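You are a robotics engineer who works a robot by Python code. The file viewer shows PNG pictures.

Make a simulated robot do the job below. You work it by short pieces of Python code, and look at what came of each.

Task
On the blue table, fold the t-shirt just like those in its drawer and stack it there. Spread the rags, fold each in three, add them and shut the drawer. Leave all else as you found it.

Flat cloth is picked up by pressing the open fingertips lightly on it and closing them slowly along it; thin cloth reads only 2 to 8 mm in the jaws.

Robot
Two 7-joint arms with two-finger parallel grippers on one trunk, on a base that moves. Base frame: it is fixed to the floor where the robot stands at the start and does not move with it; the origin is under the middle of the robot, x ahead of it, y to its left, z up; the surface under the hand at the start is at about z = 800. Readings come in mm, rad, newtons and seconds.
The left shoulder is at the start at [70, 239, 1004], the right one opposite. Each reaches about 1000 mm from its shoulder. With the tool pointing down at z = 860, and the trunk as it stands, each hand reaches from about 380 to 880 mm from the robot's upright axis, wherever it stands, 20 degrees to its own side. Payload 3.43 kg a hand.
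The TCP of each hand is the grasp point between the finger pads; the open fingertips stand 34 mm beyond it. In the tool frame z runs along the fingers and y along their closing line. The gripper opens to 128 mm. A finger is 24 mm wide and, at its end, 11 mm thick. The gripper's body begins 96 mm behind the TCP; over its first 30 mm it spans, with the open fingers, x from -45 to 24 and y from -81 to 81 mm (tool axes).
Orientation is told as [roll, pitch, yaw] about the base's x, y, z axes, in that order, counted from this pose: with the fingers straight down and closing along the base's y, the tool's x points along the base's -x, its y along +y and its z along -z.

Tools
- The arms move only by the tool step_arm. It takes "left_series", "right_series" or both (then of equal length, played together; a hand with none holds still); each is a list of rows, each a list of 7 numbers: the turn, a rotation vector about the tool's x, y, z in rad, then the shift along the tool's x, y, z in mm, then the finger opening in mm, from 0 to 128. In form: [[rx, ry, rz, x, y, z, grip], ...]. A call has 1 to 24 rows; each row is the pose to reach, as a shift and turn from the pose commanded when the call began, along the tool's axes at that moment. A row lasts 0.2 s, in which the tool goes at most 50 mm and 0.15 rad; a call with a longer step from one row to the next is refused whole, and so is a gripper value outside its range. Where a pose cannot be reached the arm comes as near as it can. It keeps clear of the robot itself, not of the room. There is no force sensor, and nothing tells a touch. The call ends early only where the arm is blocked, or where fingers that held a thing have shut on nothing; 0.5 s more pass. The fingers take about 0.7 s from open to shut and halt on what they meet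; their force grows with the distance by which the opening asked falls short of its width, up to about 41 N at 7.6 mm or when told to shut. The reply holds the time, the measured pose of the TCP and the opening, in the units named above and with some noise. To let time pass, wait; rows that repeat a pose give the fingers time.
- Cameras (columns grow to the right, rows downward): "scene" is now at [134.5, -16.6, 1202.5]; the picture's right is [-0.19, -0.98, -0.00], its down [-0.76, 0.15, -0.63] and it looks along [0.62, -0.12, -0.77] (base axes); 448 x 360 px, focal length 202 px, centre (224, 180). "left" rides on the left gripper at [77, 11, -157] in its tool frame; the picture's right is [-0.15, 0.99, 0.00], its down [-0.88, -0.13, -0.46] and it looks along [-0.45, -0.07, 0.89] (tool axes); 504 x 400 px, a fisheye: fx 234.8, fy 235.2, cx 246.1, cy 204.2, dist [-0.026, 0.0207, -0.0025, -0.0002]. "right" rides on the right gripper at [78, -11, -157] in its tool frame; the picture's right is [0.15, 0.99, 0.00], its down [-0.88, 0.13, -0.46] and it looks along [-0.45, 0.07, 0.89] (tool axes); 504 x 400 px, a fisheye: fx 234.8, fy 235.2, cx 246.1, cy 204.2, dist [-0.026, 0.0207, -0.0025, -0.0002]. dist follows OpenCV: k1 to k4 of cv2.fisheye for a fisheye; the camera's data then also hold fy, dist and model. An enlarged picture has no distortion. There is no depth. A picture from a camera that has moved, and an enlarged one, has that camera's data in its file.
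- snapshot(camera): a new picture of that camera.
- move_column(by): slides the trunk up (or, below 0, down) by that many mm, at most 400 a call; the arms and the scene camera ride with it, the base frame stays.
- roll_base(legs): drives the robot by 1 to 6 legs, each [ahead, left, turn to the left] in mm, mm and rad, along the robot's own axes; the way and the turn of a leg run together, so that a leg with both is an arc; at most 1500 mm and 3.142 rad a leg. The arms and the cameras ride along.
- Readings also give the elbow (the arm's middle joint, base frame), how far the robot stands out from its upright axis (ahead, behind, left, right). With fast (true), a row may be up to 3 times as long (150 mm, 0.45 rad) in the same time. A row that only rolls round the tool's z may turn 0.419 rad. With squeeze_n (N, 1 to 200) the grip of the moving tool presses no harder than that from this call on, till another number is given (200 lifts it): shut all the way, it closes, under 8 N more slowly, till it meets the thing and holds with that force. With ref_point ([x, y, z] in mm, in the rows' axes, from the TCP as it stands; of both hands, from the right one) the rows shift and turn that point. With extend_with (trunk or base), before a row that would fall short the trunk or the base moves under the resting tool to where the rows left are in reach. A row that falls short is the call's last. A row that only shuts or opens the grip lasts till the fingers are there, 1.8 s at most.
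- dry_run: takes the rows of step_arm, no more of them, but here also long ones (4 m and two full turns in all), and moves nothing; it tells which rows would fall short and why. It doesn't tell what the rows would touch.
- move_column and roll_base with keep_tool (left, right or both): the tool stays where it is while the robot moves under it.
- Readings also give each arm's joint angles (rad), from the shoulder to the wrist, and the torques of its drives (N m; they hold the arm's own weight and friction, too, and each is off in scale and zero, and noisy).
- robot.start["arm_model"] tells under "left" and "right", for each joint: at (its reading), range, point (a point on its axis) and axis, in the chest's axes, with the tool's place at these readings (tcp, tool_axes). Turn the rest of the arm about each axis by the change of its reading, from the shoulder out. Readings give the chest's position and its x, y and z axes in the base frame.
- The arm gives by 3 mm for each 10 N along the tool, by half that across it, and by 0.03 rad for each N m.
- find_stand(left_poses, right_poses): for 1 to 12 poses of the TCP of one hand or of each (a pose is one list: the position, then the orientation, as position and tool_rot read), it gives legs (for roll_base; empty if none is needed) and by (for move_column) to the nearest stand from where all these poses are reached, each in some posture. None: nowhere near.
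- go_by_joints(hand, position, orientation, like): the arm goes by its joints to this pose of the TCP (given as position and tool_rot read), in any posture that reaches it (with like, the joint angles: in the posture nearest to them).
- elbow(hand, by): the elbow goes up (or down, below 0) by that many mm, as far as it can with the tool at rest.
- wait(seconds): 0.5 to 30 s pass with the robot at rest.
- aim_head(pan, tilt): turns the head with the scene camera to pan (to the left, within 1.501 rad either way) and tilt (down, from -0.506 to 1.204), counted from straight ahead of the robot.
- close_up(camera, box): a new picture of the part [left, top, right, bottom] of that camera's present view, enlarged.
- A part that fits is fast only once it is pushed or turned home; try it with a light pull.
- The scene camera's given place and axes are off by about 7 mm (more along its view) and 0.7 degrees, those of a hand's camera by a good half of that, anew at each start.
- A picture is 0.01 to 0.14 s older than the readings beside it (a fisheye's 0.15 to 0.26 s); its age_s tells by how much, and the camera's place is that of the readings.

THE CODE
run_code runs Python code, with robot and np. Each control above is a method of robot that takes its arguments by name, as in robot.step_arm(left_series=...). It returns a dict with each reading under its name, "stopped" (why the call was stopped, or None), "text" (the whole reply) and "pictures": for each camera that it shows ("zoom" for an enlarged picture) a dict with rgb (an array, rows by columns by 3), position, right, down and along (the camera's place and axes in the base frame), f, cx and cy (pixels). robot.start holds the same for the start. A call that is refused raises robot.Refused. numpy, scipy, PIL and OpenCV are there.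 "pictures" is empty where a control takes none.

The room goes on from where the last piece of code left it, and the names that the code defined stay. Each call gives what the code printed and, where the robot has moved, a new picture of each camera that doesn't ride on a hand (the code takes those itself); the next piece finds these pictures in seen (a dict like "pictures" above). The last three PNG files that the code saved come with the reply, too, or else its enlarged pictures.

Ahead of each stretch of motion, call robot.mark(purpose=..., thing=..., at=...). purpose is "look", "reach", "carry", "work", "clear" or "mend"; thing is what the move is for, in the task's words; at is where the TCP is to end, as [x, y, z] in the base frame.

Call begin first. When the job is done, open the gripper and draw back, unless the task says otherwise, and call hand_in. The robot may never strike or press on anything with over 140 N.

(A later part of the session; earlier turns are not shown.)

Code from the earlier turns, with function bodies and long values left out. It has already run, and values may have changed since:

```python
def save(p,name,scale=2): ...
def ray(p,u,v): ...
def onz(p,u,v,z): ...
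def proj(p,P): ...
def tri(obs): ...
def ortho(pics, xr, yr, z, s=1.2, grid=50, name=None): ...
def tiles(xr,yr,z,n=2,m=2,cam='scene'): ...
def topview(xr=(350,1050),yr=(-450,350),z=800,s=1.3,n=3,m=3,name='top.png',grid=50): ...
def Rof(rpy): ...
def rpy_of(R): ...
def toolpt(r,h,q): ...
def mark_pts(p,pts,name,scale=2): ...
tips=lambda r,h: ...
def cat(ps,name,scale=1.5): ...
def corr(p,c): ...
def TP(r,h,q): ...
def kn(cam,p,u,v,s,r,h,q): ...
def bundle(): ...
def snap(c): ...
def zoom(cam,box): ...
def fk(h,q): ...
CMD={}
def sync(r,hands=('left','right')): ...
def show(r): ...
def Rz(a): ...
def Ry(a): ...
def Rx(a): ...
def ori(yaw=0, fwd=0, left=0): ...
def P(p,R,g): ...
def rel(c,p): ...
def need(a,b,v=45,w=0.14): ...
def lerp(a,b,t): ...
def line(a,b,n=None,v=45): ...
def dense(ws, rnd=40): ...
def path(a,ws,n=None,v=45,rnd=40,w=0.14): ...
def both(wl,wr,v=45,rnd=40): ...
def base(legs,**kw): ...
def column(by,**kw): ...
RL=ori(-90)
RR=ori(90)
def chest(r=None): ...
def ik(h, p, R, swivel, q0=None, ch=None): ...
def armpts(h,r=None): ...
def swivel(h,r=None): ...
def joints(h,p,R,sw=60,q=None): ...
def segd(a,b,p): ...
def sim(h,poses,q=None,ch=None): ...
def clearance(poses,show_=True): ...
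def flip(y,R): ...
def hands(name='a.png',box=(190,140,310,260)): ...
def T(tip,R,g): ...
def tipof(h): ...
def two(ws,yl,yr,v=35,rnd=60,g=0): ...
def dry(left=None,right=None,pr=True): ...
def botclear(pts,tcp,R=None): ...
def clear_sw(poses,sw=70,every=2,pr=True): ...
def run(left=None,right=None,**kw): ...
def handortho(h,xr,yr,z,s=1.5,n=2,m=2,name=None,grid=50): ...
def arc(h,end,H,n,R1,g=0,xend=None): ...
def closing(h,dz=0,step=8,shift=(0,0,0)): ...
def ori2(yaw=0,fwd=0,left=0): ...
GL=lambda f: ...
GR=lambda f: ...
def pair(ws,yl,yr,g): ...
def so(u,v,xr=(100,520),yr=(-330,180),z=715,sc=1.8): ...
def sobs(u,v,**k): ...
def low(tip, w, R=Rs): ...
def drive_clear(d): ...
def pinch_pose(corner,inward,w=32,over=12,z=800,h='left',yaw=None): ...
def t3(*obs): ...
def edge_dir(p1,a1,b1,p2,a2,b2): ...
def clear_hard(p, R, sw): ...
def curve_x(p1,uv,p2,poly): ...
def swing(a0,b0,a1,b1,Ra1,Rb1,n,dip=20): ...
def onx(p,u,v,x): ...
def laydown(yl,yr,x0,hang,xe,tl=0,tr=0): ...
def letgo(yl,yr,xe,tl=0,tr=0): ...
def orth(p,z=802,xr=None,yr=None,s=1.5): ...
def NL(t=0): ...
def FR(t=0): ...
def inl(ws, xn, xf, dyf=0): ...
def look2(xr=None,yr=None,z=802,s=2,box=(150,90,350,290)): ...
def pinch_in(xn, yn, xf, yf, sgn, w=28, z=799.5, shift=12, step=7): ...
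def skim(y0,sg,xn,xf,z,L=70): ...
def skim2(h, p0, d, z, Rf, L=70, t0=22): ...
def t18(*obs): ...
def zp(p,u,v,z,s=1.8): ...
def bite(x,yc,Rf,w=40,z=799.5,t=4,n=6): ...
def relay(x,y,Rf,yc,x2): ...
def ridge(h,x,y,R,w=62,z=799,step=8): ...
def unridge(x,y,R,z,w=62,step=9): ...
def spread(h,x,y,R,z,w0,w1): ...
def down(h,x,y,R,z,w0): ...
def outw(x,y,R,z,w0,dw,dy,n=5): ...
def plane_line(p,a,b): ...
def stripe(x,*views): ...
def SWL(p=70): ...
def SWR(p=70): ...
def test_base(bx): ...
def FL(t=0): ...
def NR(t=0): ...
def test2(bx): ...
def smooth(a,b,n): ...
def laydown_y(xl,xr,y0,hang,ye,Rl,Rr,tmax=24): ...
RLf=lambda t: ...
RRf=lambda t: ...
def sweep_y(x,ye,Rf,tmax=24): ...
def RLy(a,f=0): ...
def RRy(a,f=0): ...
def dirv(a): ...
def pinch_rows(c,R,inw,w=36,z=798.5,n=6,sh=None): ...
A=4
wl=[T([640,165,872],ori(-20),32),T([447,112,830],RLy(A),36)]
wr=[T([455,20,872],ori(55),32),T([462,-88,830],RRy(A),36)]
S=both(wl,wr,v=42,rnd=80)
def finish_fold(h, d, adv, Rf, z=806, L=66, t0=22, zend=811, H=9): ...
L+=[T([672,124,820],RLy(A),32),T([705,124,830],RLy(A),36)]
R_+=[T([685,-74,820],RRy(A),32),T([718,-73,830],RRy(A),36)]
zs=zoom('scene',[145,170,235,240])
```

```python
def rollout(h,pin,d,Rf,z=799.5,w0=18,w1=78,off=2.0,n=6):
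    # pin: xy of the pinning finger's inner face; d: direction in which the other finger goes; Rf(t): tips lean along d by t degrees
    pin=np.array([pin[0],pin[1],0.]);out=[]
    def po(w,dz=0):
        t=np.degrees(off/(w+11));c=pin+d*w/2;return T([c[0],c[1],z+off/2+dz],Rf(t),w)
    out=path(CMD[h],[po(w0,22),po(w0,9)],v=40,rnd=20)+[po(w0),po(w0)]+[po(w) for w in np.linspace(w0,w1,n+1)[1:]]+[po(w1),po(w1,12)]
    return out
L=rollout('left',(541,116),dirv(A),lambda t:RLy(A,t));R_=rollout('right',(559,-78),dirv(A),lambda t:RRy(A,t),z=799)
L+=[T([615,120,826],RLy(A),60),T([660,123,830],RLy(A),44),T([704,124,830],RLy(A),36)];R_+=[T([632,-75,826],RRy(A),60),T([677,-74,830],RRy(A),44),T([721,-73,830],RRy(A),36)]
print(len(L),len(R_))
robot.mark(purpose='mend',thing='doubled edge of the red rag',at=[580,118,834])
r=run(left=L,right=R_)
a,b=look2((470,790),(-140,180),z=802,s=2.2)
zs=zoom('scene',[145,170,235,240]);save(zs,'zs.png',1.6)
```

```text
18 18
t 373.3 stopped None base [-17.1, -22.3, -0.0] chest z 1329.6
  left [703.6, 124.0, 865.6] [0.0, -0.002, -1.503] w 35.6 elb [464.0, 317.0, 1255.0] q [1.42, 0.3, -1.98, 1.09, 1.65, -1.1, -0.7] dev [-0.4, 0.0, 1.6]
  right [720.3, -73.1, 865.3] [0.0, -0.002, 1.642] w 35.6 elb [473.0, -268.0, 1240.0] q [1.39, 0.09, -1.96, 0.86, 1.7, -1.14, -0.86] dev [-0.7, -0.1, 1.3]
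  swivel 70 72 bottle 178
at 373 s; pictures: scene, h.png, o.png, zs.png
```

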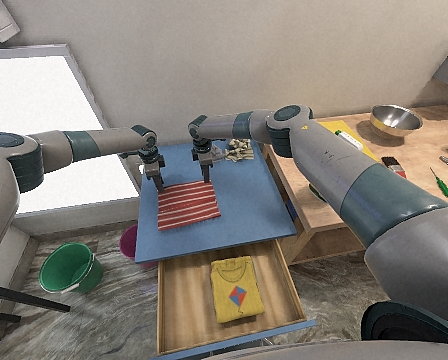

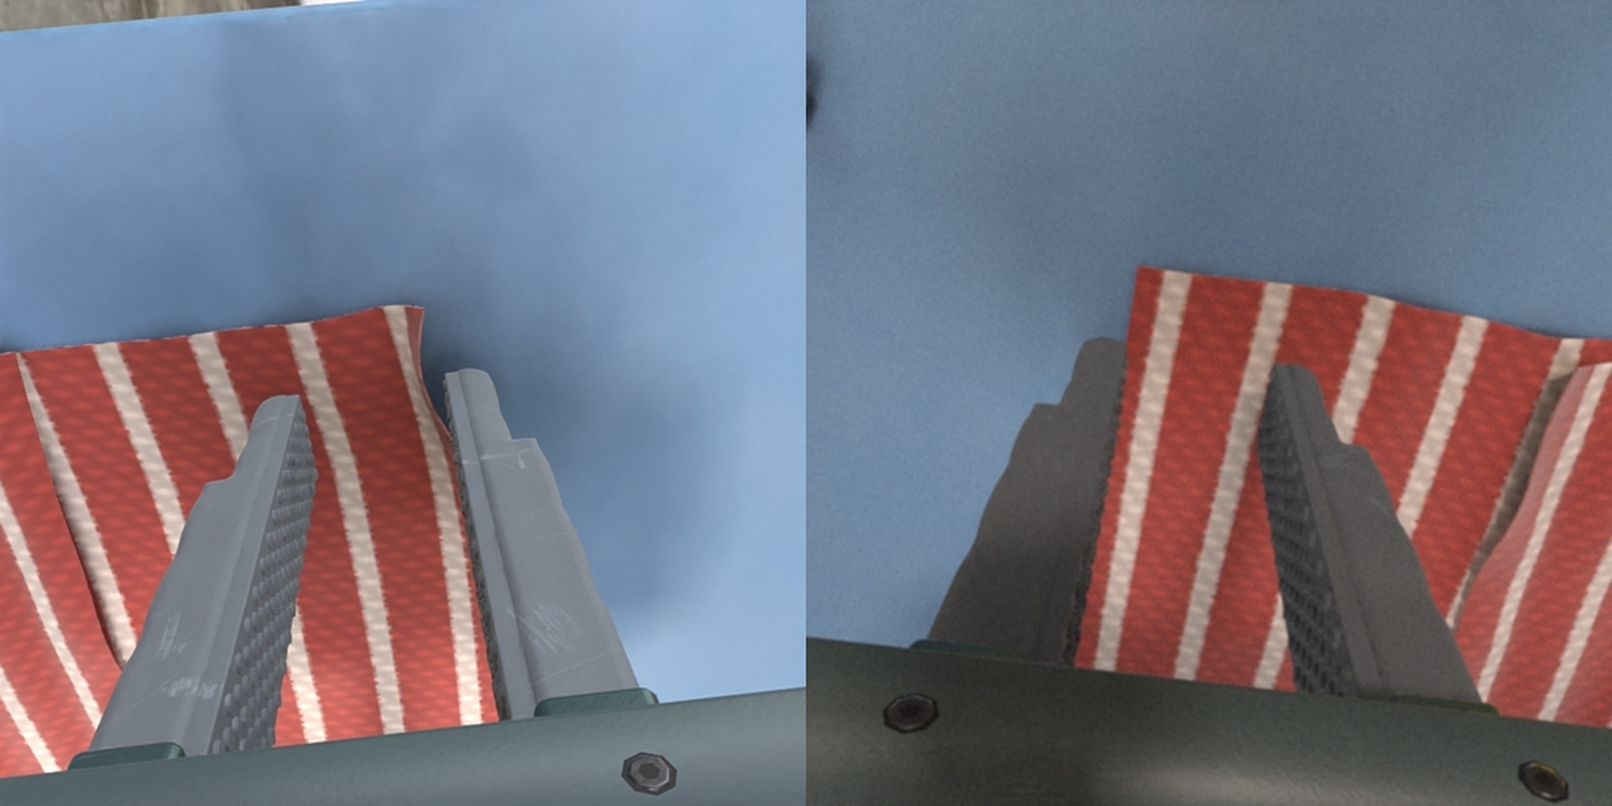

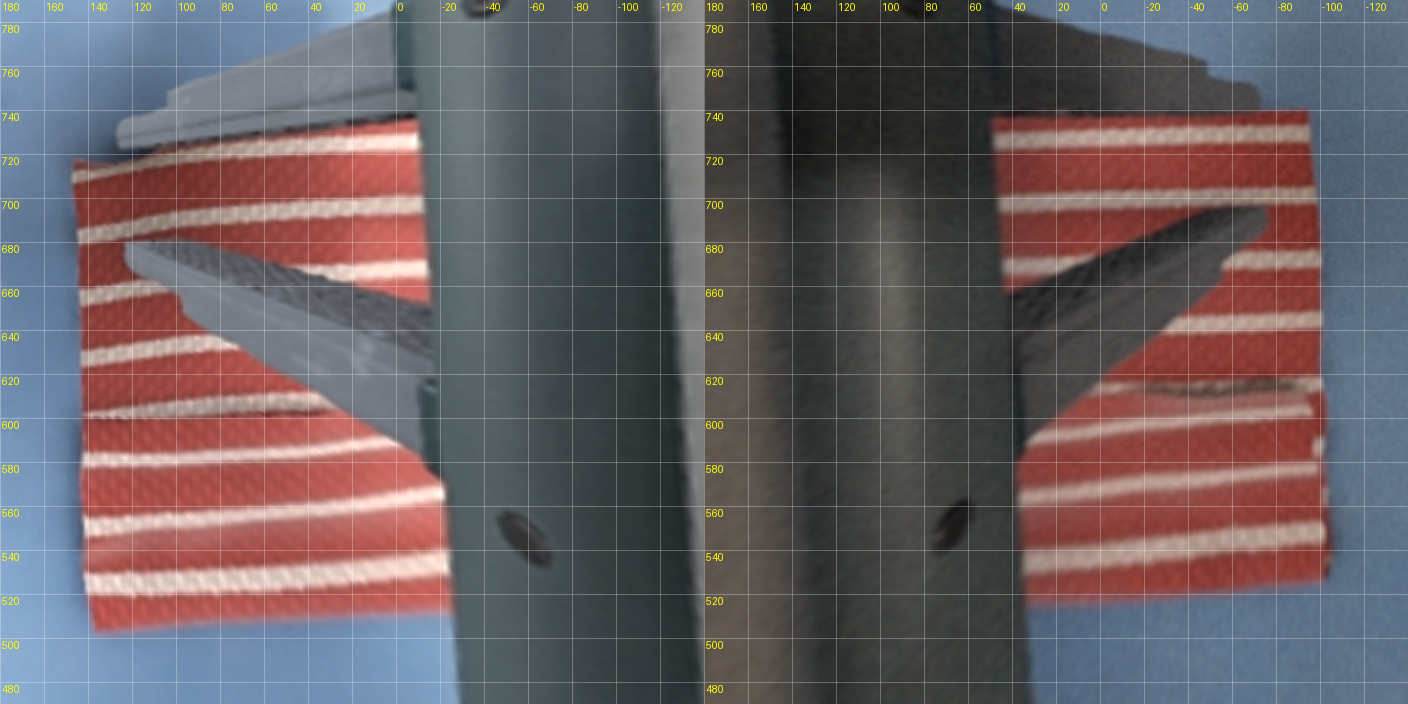

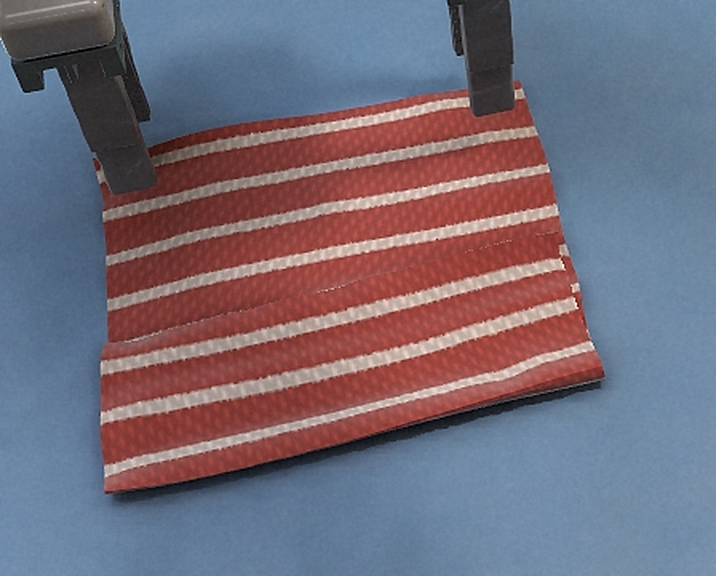

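```python
robot.mark(purpose='reach',thing='far edge of the red rag',at=[690,123,833])
r=run(left=[T([702,124,820],RLy(A),36)]+pinch_rows((701,124),RLy(A),-dirv(A)),right=[T([717,-73,820],RRy(A),36)]+pinch_rows((716,-73),RRy(A),-dirv(A),z=798),quiet=True)
print(r['left_grip_width'],r['right_grip_width'])
hands('p.png',(170,120,330,280))
if min(r['left_grip_width'],r['right_grip_width'])>0.9:
    robot.mark(purpose='work',thing='fold the red rag in three',at=[543,117,846])
    r=run(left=arc('left',[557,118,816],56,9,RLy(A,28)),right=arc('right',[572,-79,816],56,9,RRy(A,28)))
    a,b=look2((470,790),(-140,180),z=804,s=2.2)
```

```text
8.1 1.9
t 378.3 stopped None base [-17.1, -22.3, -0.0] chest z 1329.5
  left [540.9, 117.2, 847.0] [0.49, 0.002, -1.501] w 2.2 elb [438.0, 389.0, 1246.0] q [1.4, 0.47, -2.2, 2.0, 0.56, -1.19, 0.46] dev [-0.2, 0.3, 1.0]
  right [555.2, -80.4, 846.9] [-0.489, -0.002, 1.637] w 1.9 elb [460.0, -368.0, 1247.0] q [1.42, 0.32, -2.19, 1.9, 0.62, -1.13, 0.38] dev [-0.9, -0.3, 0.9]
  swivel 67 68 bottle 108
at 378 s; pictures: scene, p.png, h.png, o.png
```

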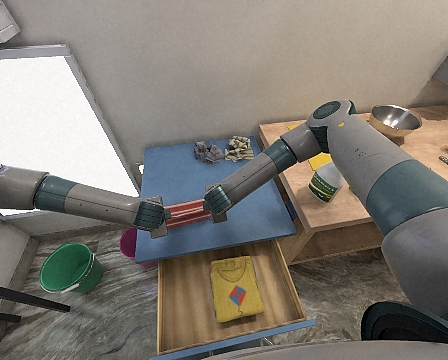

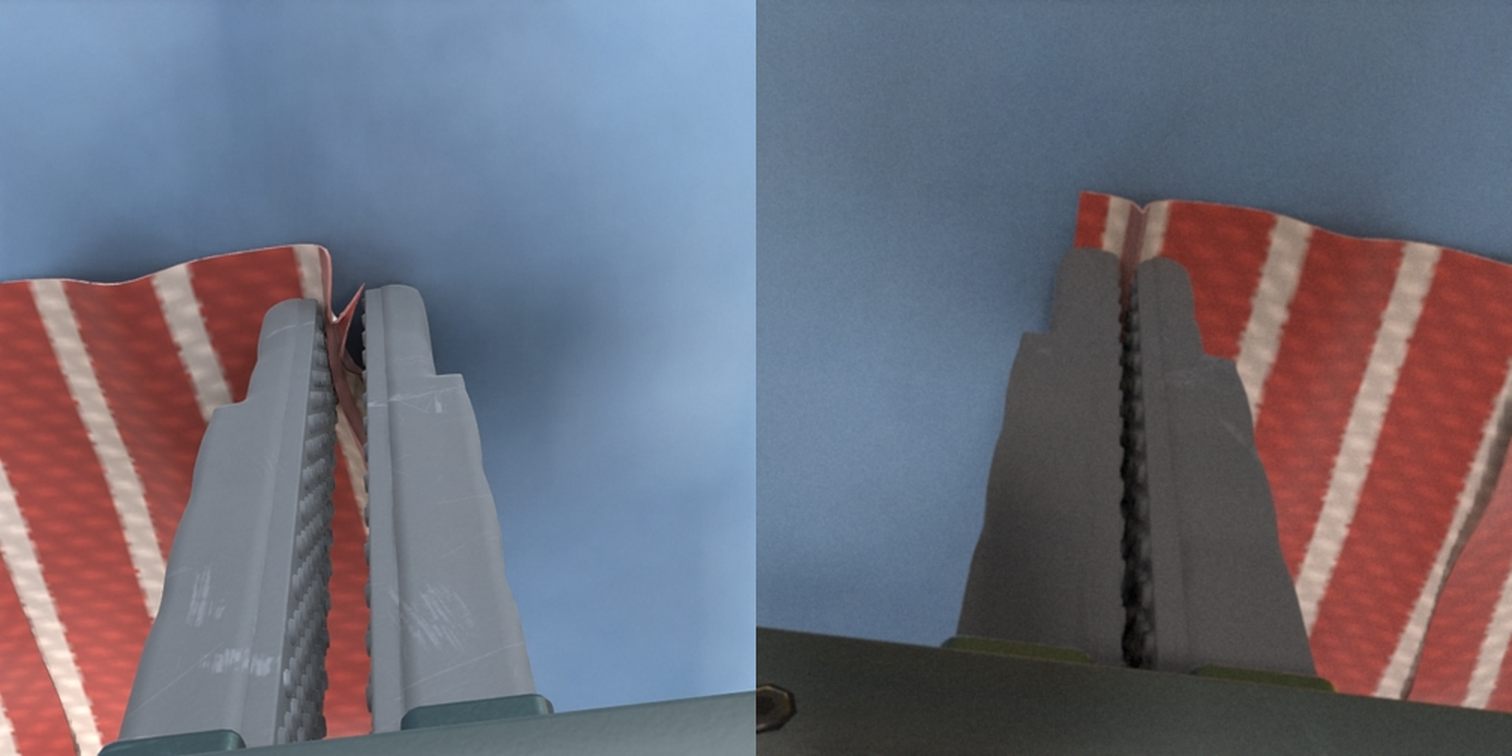

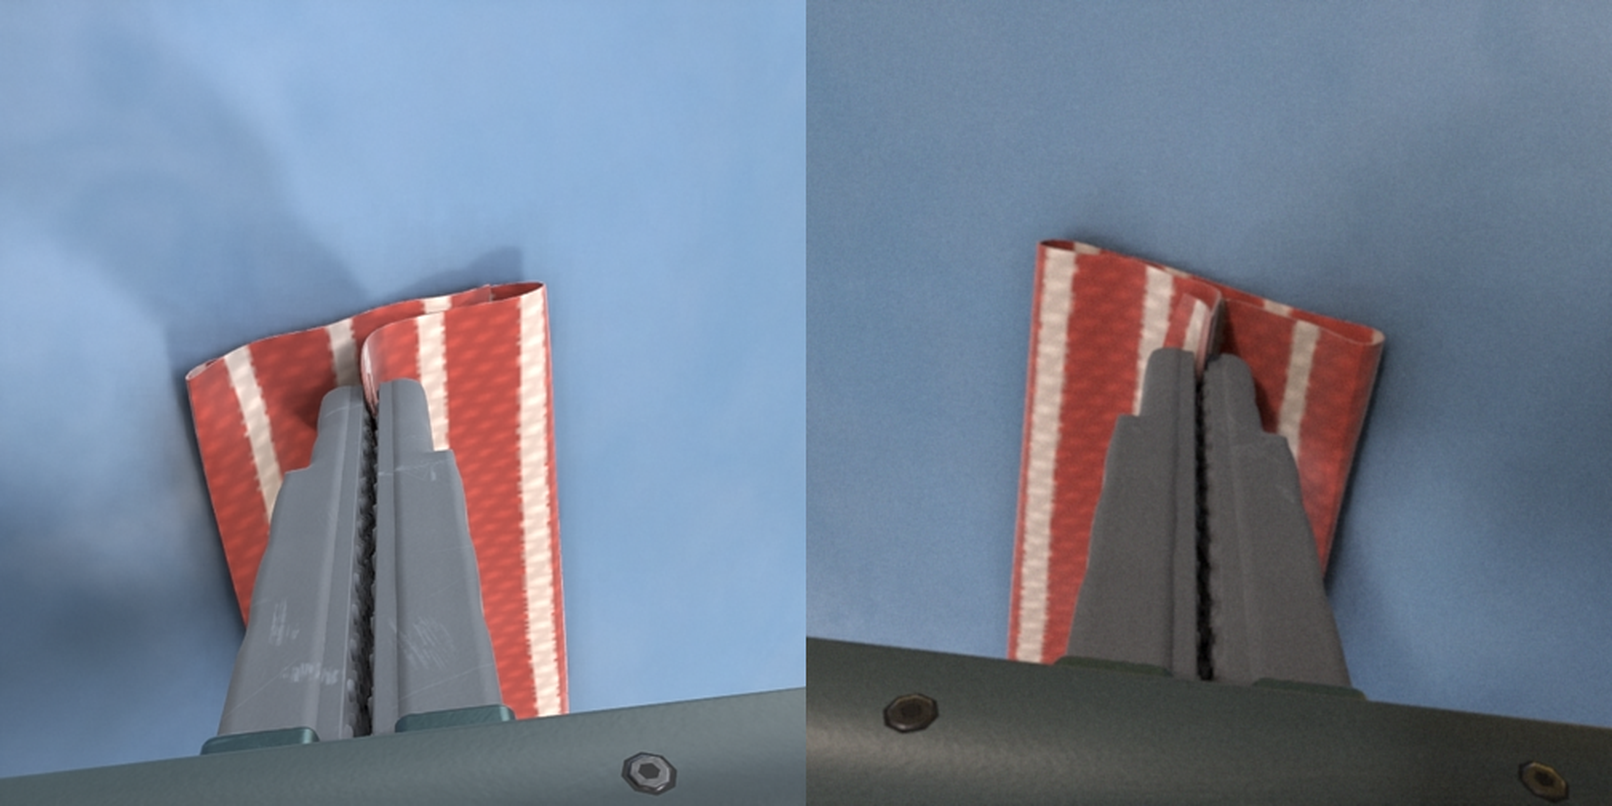

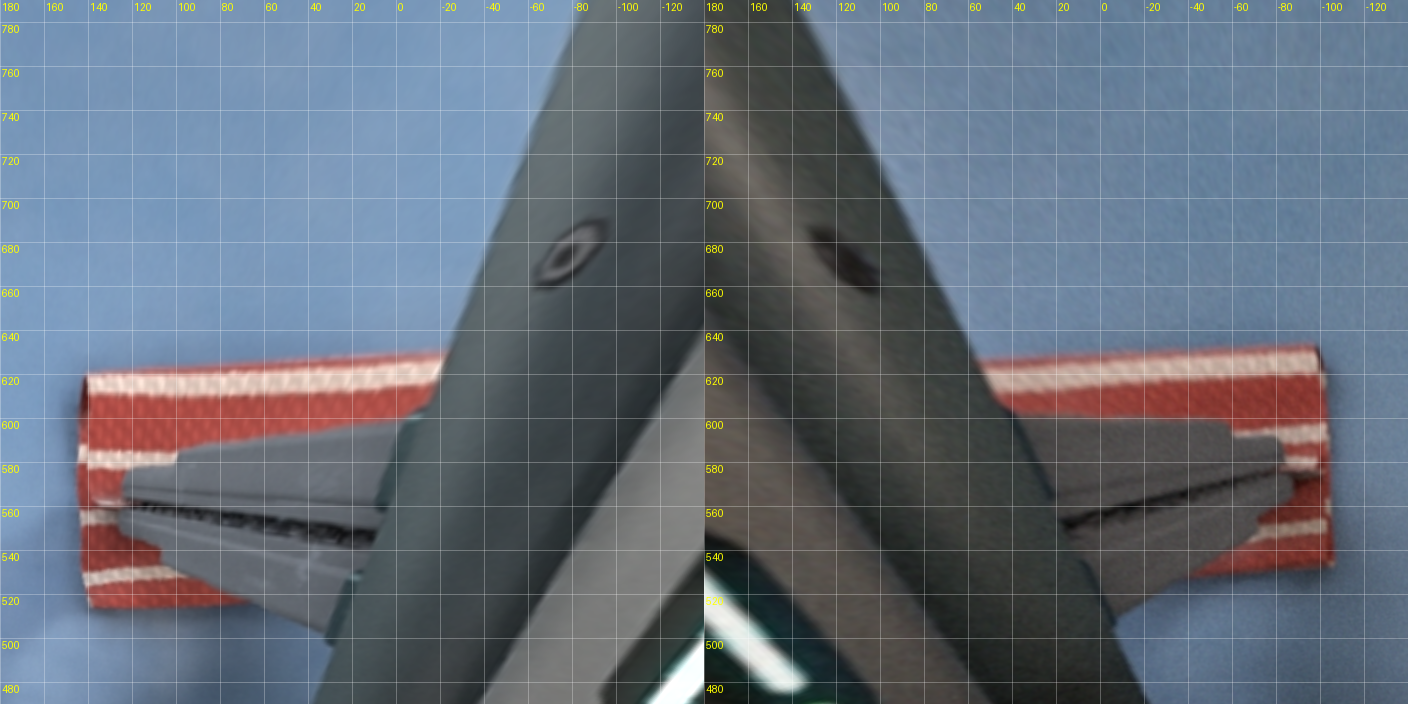

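```python
def release2(h,d,Rf,t0=28,zs=811,L=76):
    p=tipof(h).copy();z0=p[2]
    rows=[(-9,z0+5,1,22),(-20,z0+11,1,46),(-20,z0+11,1,46),(-5,z0+5,.72,42),(14,zs+5,.43,36),(37,zs+2,.2,30),(58,zs,0,28),(L,zs,0,28)]
    return [T([*(p+d*u)[:2],z],Rf(t0*f),g) for u,z,f,g in rows]
L=release2('left',-dirv(A),lambda t:RLy(A,t));R_=release2('right',-dirv(A),lambda t:RRy(A,t))
L+=[T([488,113,830],RLy(A),34),T([525,115,838],RLy(A),42),T([562,115,834],RLy(A),44)];R_+=[T([503,-84,830],RRy(A),34),T([540,-80,838],RRy(A),42),T([577,-75,834],RRy(A),44)]
robot.mark(purpose='clear',thing='second fold of the red rag',at=[562,115,868])
r=run(left=L,right=R_)
a,b=look2((440,700),(-140,180),z=805,s=2.2)
zs=zoom('scene',[145,175,235,245]);save(zs,'zs.png',1.6)
```

```text
t 382.1 stopped None base [-17.1, -22.3, -0.0] chest z 1328.3
  left [561.8, 115.2, 868.4] [0.002, -0.004, -1.501] w 45.0 elb [450.0, 377.0, 1295.0] q [1.53, 0.44, -2.14, 1.7, 1.44, -0.99, -0.2] dev [-0.2, 0.2, 0.4]
  right [576.4, -75.6, 868.6] [-0.002, -0.002, 1.639] w 42.2 elb [472.0, -343.0, 1290.0] q [1.52, 0.26, -2.13, 1.56, 1.51, -1.0, -0.3] dev [-0.6, -0.6, 0.6]
  swivel 65 65 bottle 149
at 382 s; pictures: scene, h.png, o.png, zs.png
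```

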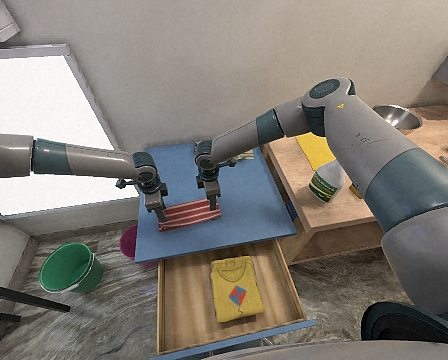

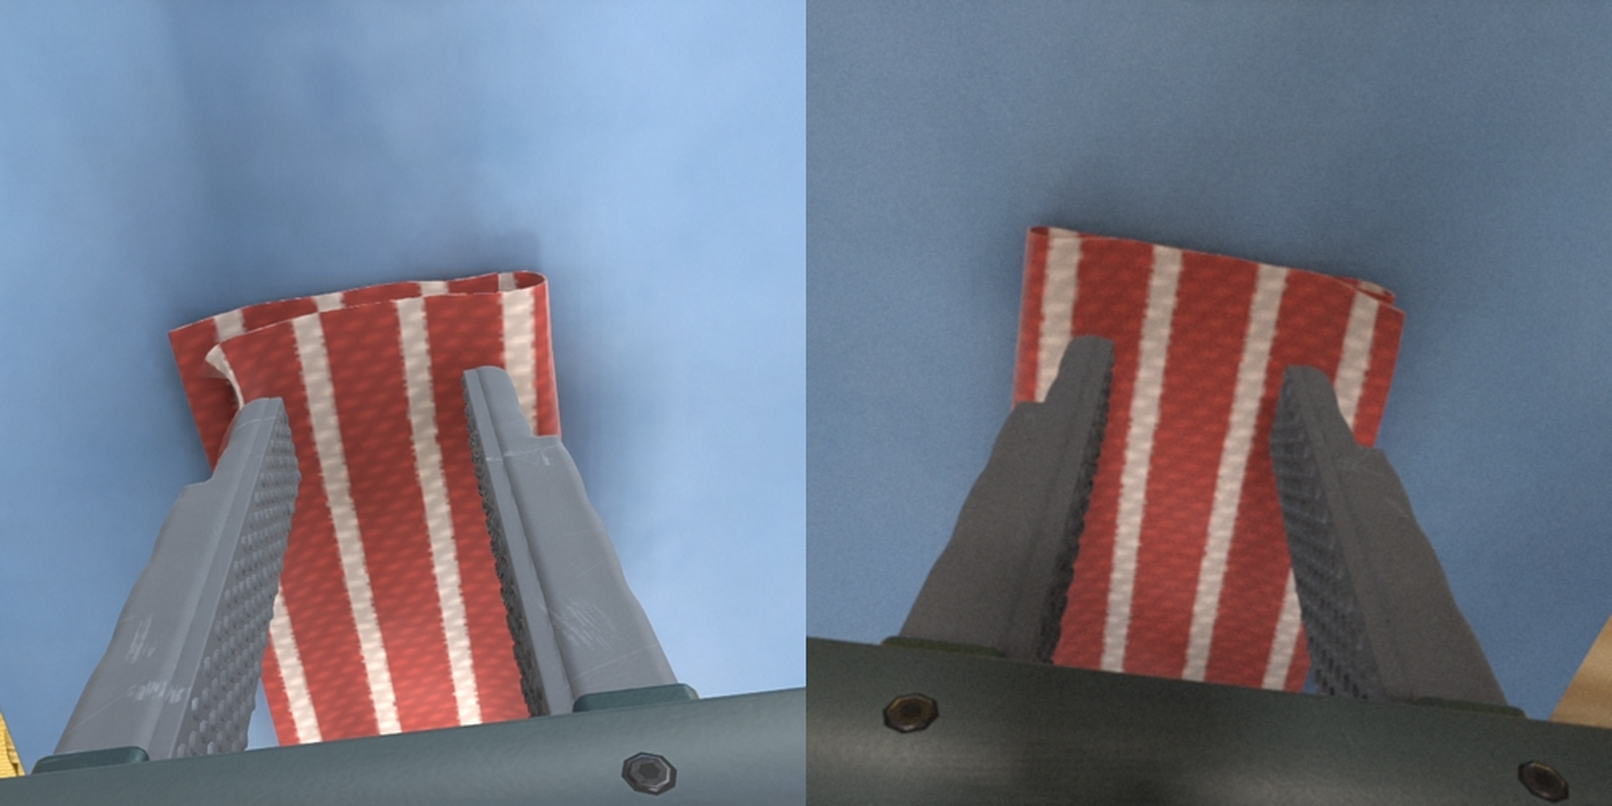

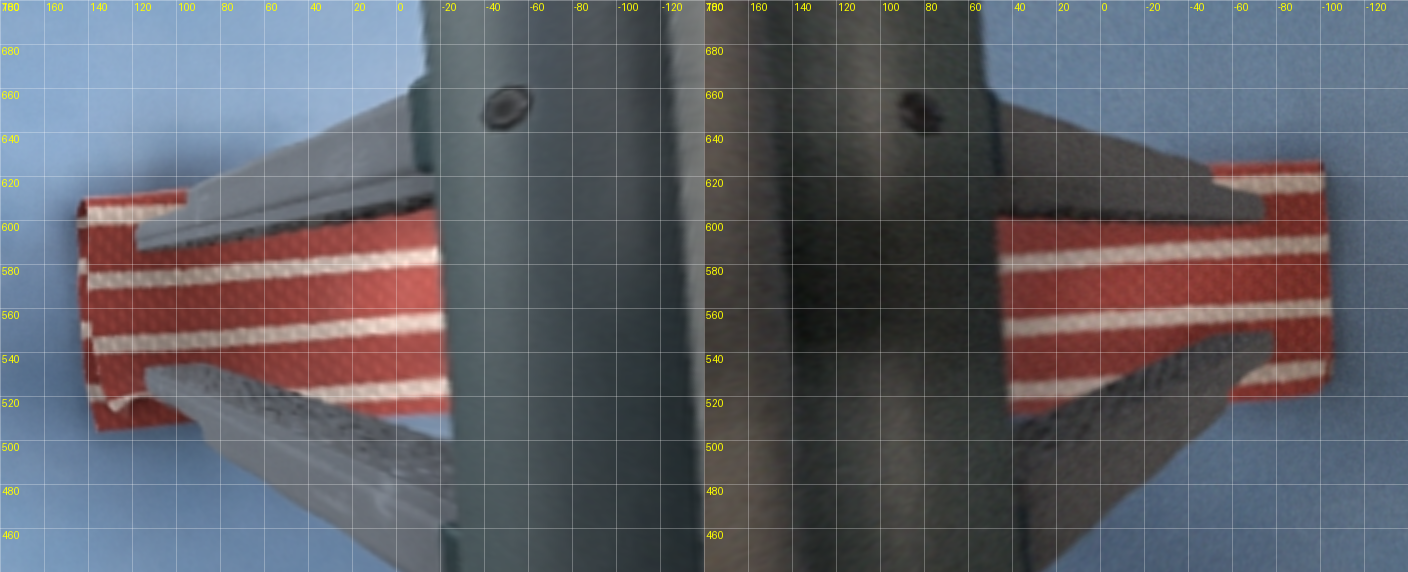

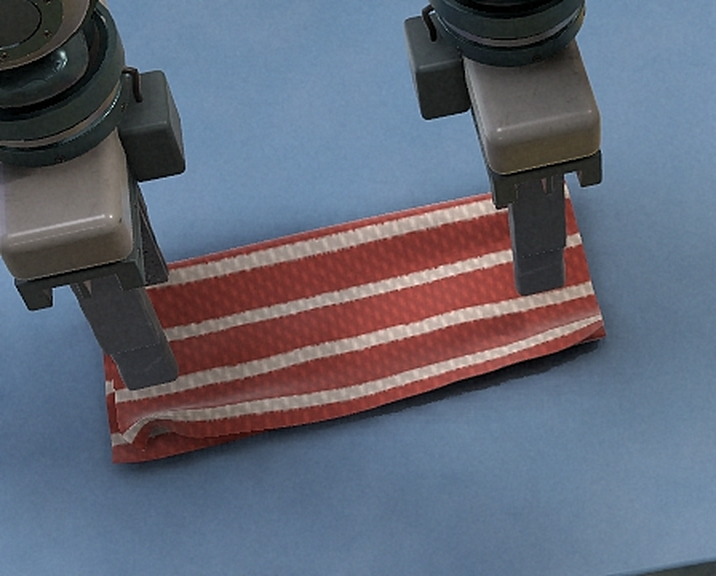

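```python
def slide(pl0,pr0,pl1,pr1,a0,w=30,zl=800.3,zr=799.6):
    dl=[T([*pl0,818],RLy(a0),w+6),T([*pl0,807],RLy(a0),w),T([*pl0,zl],RLy(a0),w)];dr=[T([*pr0,818],RRy(a0),w+6),T([*pr0,807],RRy(a0),w),T([*pr0,zr],RRy(a0),w)]
    n=int(np.ceil(max(np.linalg.norm(np.subtract(pl1,pl0)),np.linalg.norm(np.subtract(pr1,pr0)))/24))
    dl+=smooth(dl[-1],T([*pl1,zl],RL,w),n);dr+=smooth(dr[-1],T([*pr1,zr],RR,w),n)
    return dl,dr
def tosand(h,y,x=366,z=809,w=62,p=70):
    f=SWL if h=='left' else SWR;t=tipof(h)
    return [T([t[0],y,826],f(3),34),T([408,y,846],f(28),48),T([x-2,y,832],f(58),w),T([x,y,z],f(p),w)]
dl,dr=slide((571,117),(586,-78),(441,181),(441,-14),A)
robot.mark(purpose='carry',thing='slide the folded red rag to the table edge',at=[441,181,834])
r=run(left=dl,right=dr)
a,b=look2((340,540),(-70,240),z=803,s=2.2)
zs=zoom('scene',[125,210,215,285]);save(zs,'zs.png',1.6)
dry(tosand('left',182)+[T([403,182,806],SWL(),62)],tosand('right',-12)+[T([403,-12,806],SWR(),62)])
```

```text
t 384.9 stopped None base [-17.1, -22.3, -0.0] chest z 1329.7
  left [442.2, 179.3, 837.2] [0.003, -0.005, -1.567] w 29.8 elb [404.0, 458.0, 1265.0] q [1.44, 0.65, -2.2, 2.04, 1.1, -1.01, -0.01] dev [1.2, -1.7, 2.9]
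  right [441.5, -14.1, 836.5] [-0.003, -0.002, 1.572] w 30.1 elb [474.0, -297.0, 1258.0] q [1.44, 0.15, -2.16, 1.83, 1.24, -1.02, 0.25] dev [0.5, -0.1, 2.9]
  swivel 65 68 bottle 164
DRY every row is in reach
at 385 s; pictures: scene, h.png, o.png, zs.png
```

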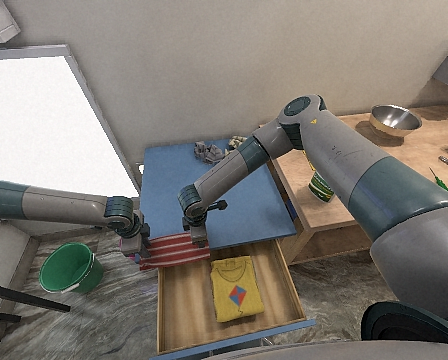

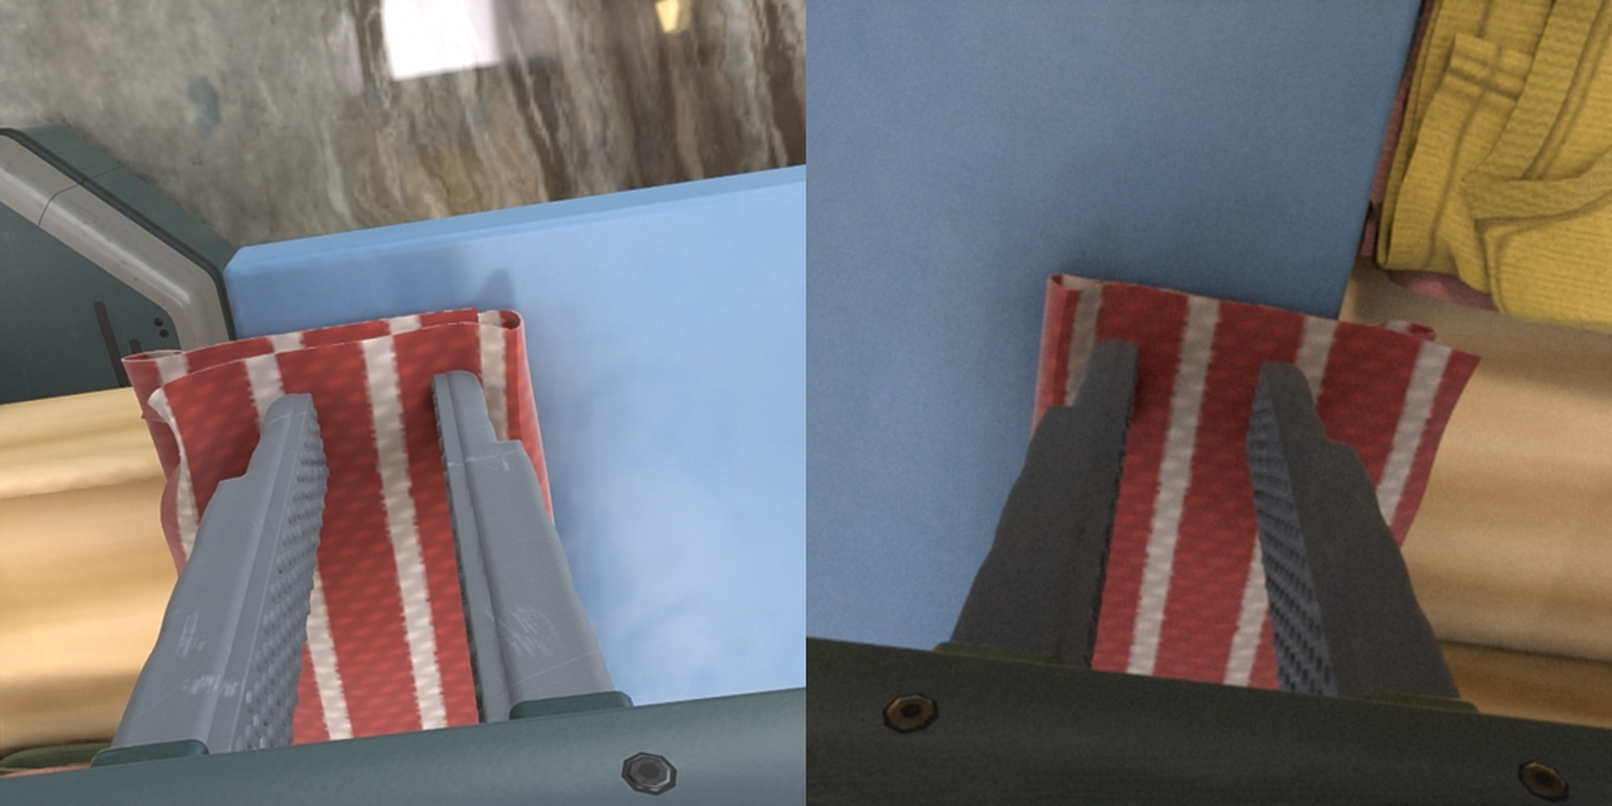

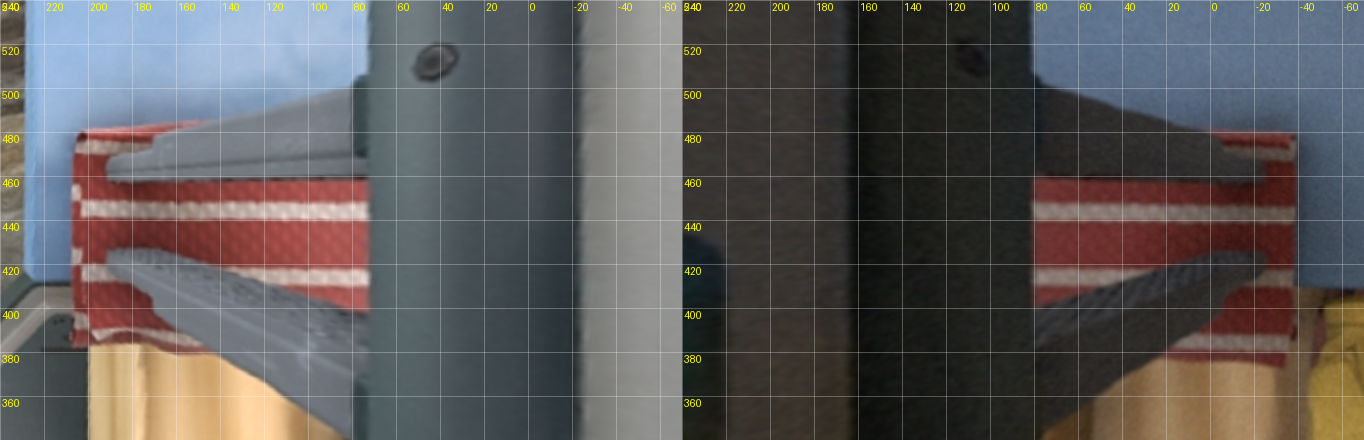

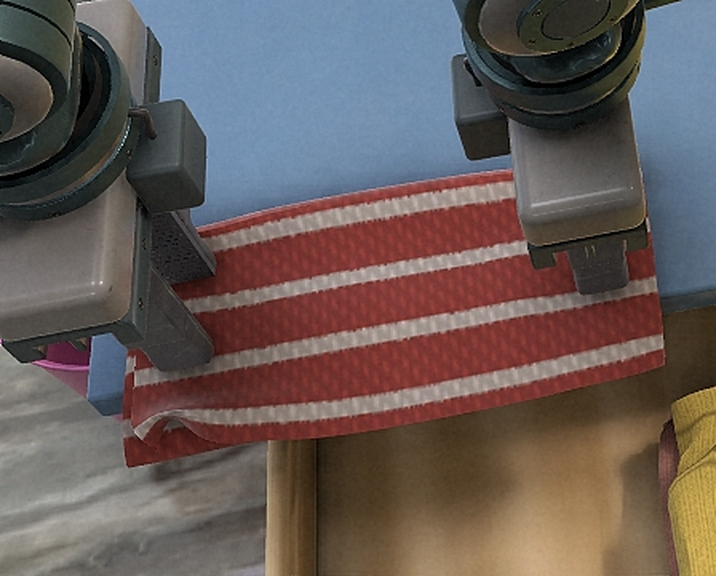

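```python
robot.mark(purpose='reach',thing='folded red rag',at=[372,180,818])
S=both(tosand('left',180),tosand('right',-12),v=40,rnd=25);print(len(S['left']))
r=run(**S)
a,b=hands('h.png',(160,110,340,290))
```

```text
9
DRY right hand would fall short: row 8, 9 (row 8: joint 3, 6 at its end (1 is at the shoulder); short by 17.0 mm and 0.157 rad; another posture of the arm reaches the last pose; with extend_with the robot looks for a place from which the rows are in reach)
Traceback (most recent call last):
  File "code167", line 3, in <module>
    r=run(**S)
  File "code41", line 18, in run
    return _run(left,right,**kw)
  File "code38", line 6, in run
    if check and not dry(**S,pr=False): raise RuntimeError('dry run falls short; nothing moved')
                                        ^^^^^^^^^^^^^^^^^^^^^^^^^^^^^^^^^^^^^^^^^^^^^^^^^^^^^^^^
RuntimeError: dry run falls short; nothing moved
at 385 s; pictures: scene
```

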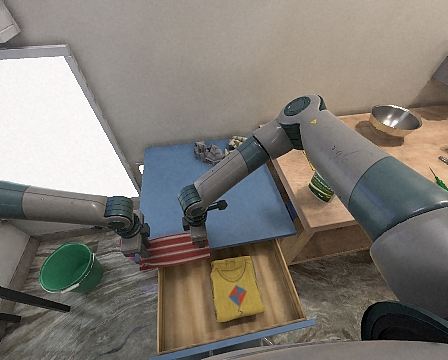

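```python
for p_,lt in ((70,11),(62,0),(62,11),(65,18),(56,8)):
    def SWL(p=p_): return ori2(-90,p,-lt*min(1,p/p_)*0.4)
    def SWR(p=p_): return ori2(90,p,lt*min(1,p/p_))
    def tos(h,y):
        f=SWL if h=='left' else SWR;t=tipof(h)
        return [T([t[0],y,826],f(3),34),T([408,y,846],f(.4*p_),48),T([366,y,832],f(.83*p_),62),T([368,y,809],f(p_),62)]
    S=both(tos('left',180),tos('right',-12),v=40,rnd=25)
    print(p_,lt,end=' ');dry(S['left']+[T([403,180,806],SWL(),62)],S['right']+[T([403,-12,806],SWR(),62)])
```

```text
70 11 DRY right hand would fall short: row 8, 9, 10 (row 8: joint 3, 6 at its end (1 is at the shoulder); short by 15.0 mm and 0.14 rad; another posture of the arm reaches the last pose; with extend_with the robot looks for a place from which the rows are in reach)
62 0 DRY right hand would fall short: row 8, 9 (row 8: joint 3, 6 at its end (1 is at the shoulder); short by 22.0 mm and 0.157 rad; another posture of the arm reaches the last pose; with extend_with the robot looks for a place from which the rows are in reach)
62 11 DRY every row is in reach
65 18 DRY every row is in reach
56 8 DRY every row is in reach
at 385 s; pictures: scene
```

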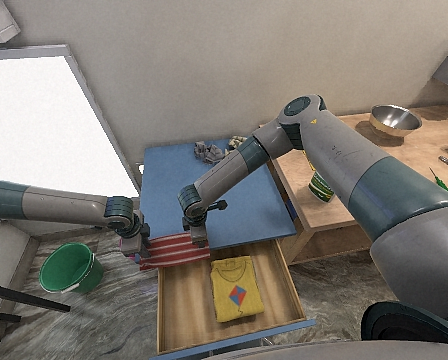

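```python
PS=58
def SWL(p=PS): return ori2(-90,p,-5*min(1,p/PS))
def SWR(p=PS): return ori2(90,p,13*min(1,p/PS))
def tosand(h,y):
    f=SWL if h=='left' else SWR;t=tipof(h)
    return [T([t[0],y,826],f(3),34),T([412,y,846],f(.4*PS),48),T([374,y,830],f(.83*PS),62),T([378,y,810],f(PS),62)]
robot.mark(purpose='reach',thing='folded red rag',at=[378,180,824])
S=both(tosand('left',180),tosand('right',-10),v=40,rnd=25);print(len(S['left']))
r=run(**S)
a,b=hands('h.png',(160,110,340,290))
```

```text
8
t 387.3 stopped None base [-17.1, -22.3, -0.0] chest z 1328.4
  left [348.6, 183.0, 828.5] [1.01, -0.051, -1.648] w 62.0 elb [243.0, 506.0, 1072.0] q [0.7, 0.8, -2.14, 2.28, -0.72, -1.62, 0.4] dev [-0.7, 0.0, 0.6]
  right [349.9, -18.1, 828.1] [-1.023, -0.12, 1.768] w 62.3 elb [402.0, -262.0, 1079.0] q [1.01, 0.05, -2.5, 2.14, -0.24, -1.96, 0.81] dev [-0.0, -0.5, 0.5]
  swivel 77 86 bottle 167
at 387 s; pictures: scene, h.png
```

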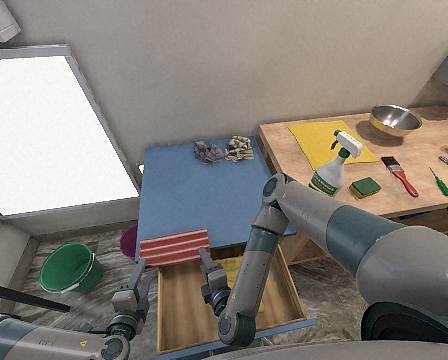

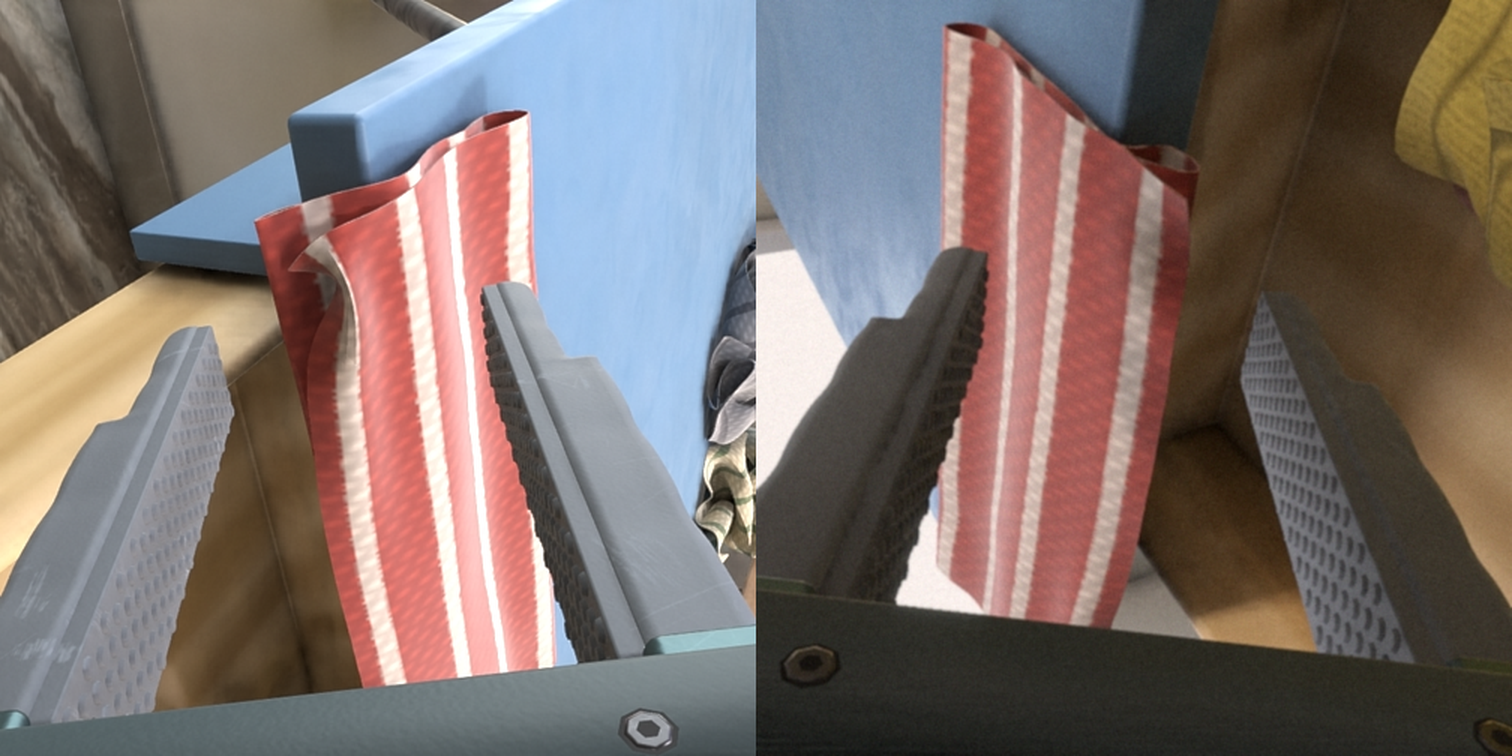

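```python
def ony(p,u,v,y,s=1.5):
    o,d=ray(p,u/s,v/s);return (o+d*(y-o[1])/d[1]).round(1)
print('L loop',ony(a,256,218,207),'flap',ony(a,290,268,200),'far',ony(a,527,112,205),'table corner',ony(a,360,122,222))
print('R loop',ony(b,442,165,-37),'flap',ony(b,432,200,-34),'far',ony(b,190,25,-37))
for h in ('left','right'):
    p,R,g=CMD[h];t=tipof(h);print(h,(t+R[:,1]*g/2).round(),(t-R[:,1]*g/2).round())
```

```text
L loop [387.  207.  780.5] flap [376.9 200.  796.4] far [480.9 205.  812.3] table corner [415.2 222.  796. ]
R loop [394.7 -37.  782.9] flap [385.1 -34.  791.5] far [491.1 -37.  808.3]
left [394. 180. 836.] [362. 180. 784.]
right [362. -10. 784.] [394. -10. 836.]
at 387 s; pictures: none, as the robot has not moved
```

```python
def sandwich(h,y):
    R=SWL() if h=='left' else SWR()
    return [T([386,y,803],R,76),T([402,y,803],R,78),T([415,y,805],R,78),T([413,y,805],R,56),T([411,y,805.5],R,34),T([409,y,806],R,14),T([408,y,806.5],R,0),T([408,y,806.5],R,0)]
robot.mark(purpose='reach',thing='folded red rag',at=[380,182,825])
r=run(left=sandwich('left',180),right=sandwich('right',-10))
a,b=hands('h.png',(180,130,320,270))
```

```text
t 389.5 stopped None base [-17.1, -22.3, -0.0] chest z 1329.6
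  left [378.6, 183.2, 824.6] [1.016, -0.047, -1.648] w 7.8 elb [255.0, 505.0, 1082.0] q [0.74, 0.79, -2.12, 2.24, -0.67, -1.56, 0.41] dev [-0.7, 0.2, 0.2]
  right [379.4, -17.3, 825.4] [-1.03, -0.119, 1.763] w 3.4 elb [370.0, -332.0, 1049.0] q [0.9, 0.23, -2.27, 2.09, -0.39, -1.8, 0.55] dev [-0.5, 0.3, 1.3]
  swivel 75 98 bottle 119
at 389 s; pictures: scene, h.png
```

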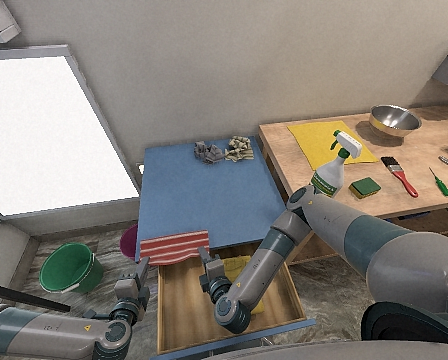

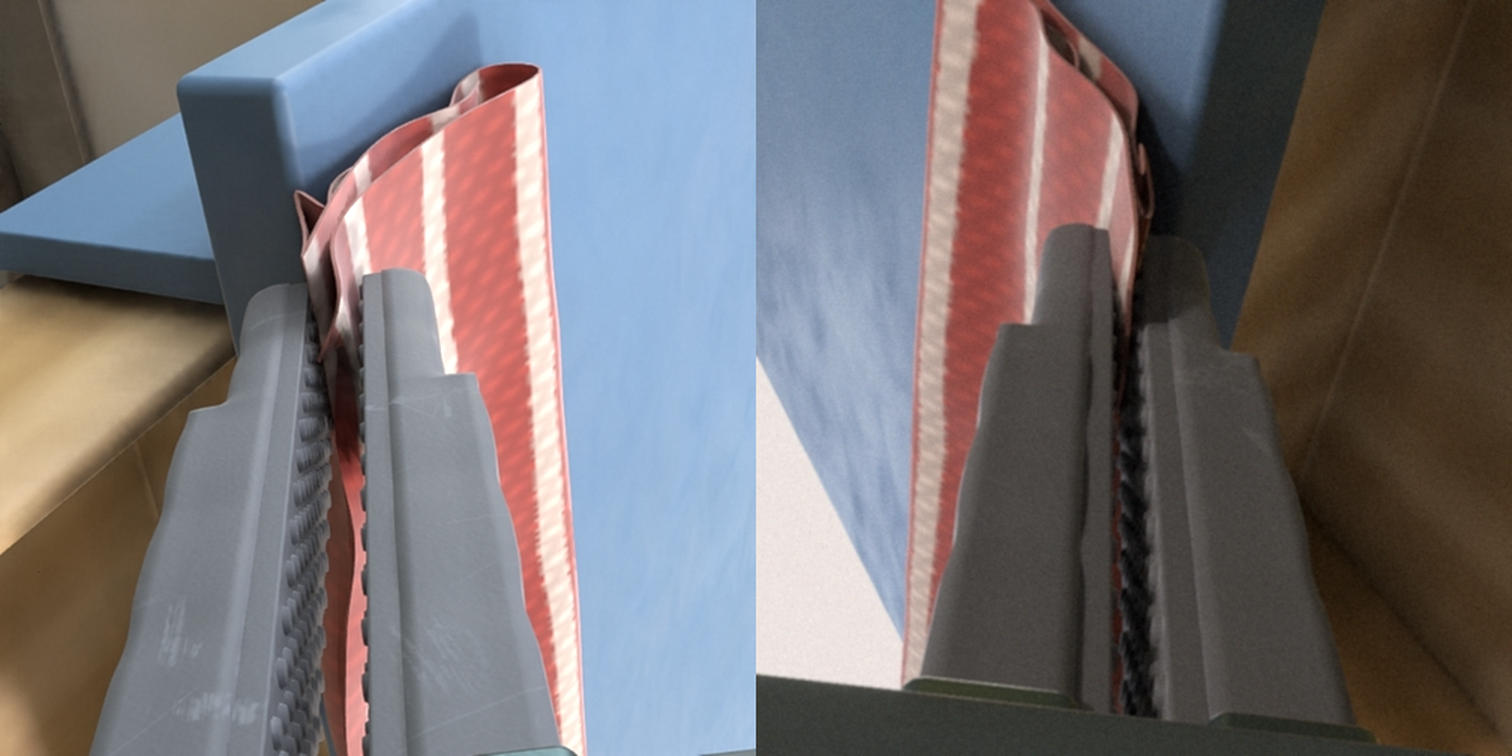

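```python
def liftup(h,y):
    f=SWL if h=='left' else SWR
    return [T([409,y,822],f(52),0),T([432,y,868],f(28),0),T([428,y,908],f(0),0)]
robot.mark(purpose='carry',thing='folded red rag to the drawer',at=[375,5,800])
S=both(liftup('left',180),liftup('right',-10),v=30,rnd=25);print(len(S['left']))
r=run(**S)
a,b=hands('h.png',(170,110,330,270))
zs=zoom('scene',[125,195,215,280]);save(zs,'zs.png',1.6)
```

```text
8
t 392.1 stopped None base [-17.1, -22.3, -0.0] chest z 1329.0
  left [427.6, 179.7, 942.2] [0.002, -0.004, -1.574] w 2.8 elb [366.0, 504.0, 1258.0] q [1.37, 0.8, -1.8, 2.24, 1.22, -1.37, -0.08] dev [-0.4, -0.3, 0.2]
  right [427.7, -9.7, 942.3] [0.0, 0.002, 1.573] w 3.4 elb [444.0, -348.0, 1176.0] q [1.2, 0.28, -1.58, 2.01, 1.19, -1.62, 0.15] dev [-0.3, 0.3, 0.3]
  swivel 83 101 bottle 100
at 392 s; pictures: scene, h.png, zs.png
```

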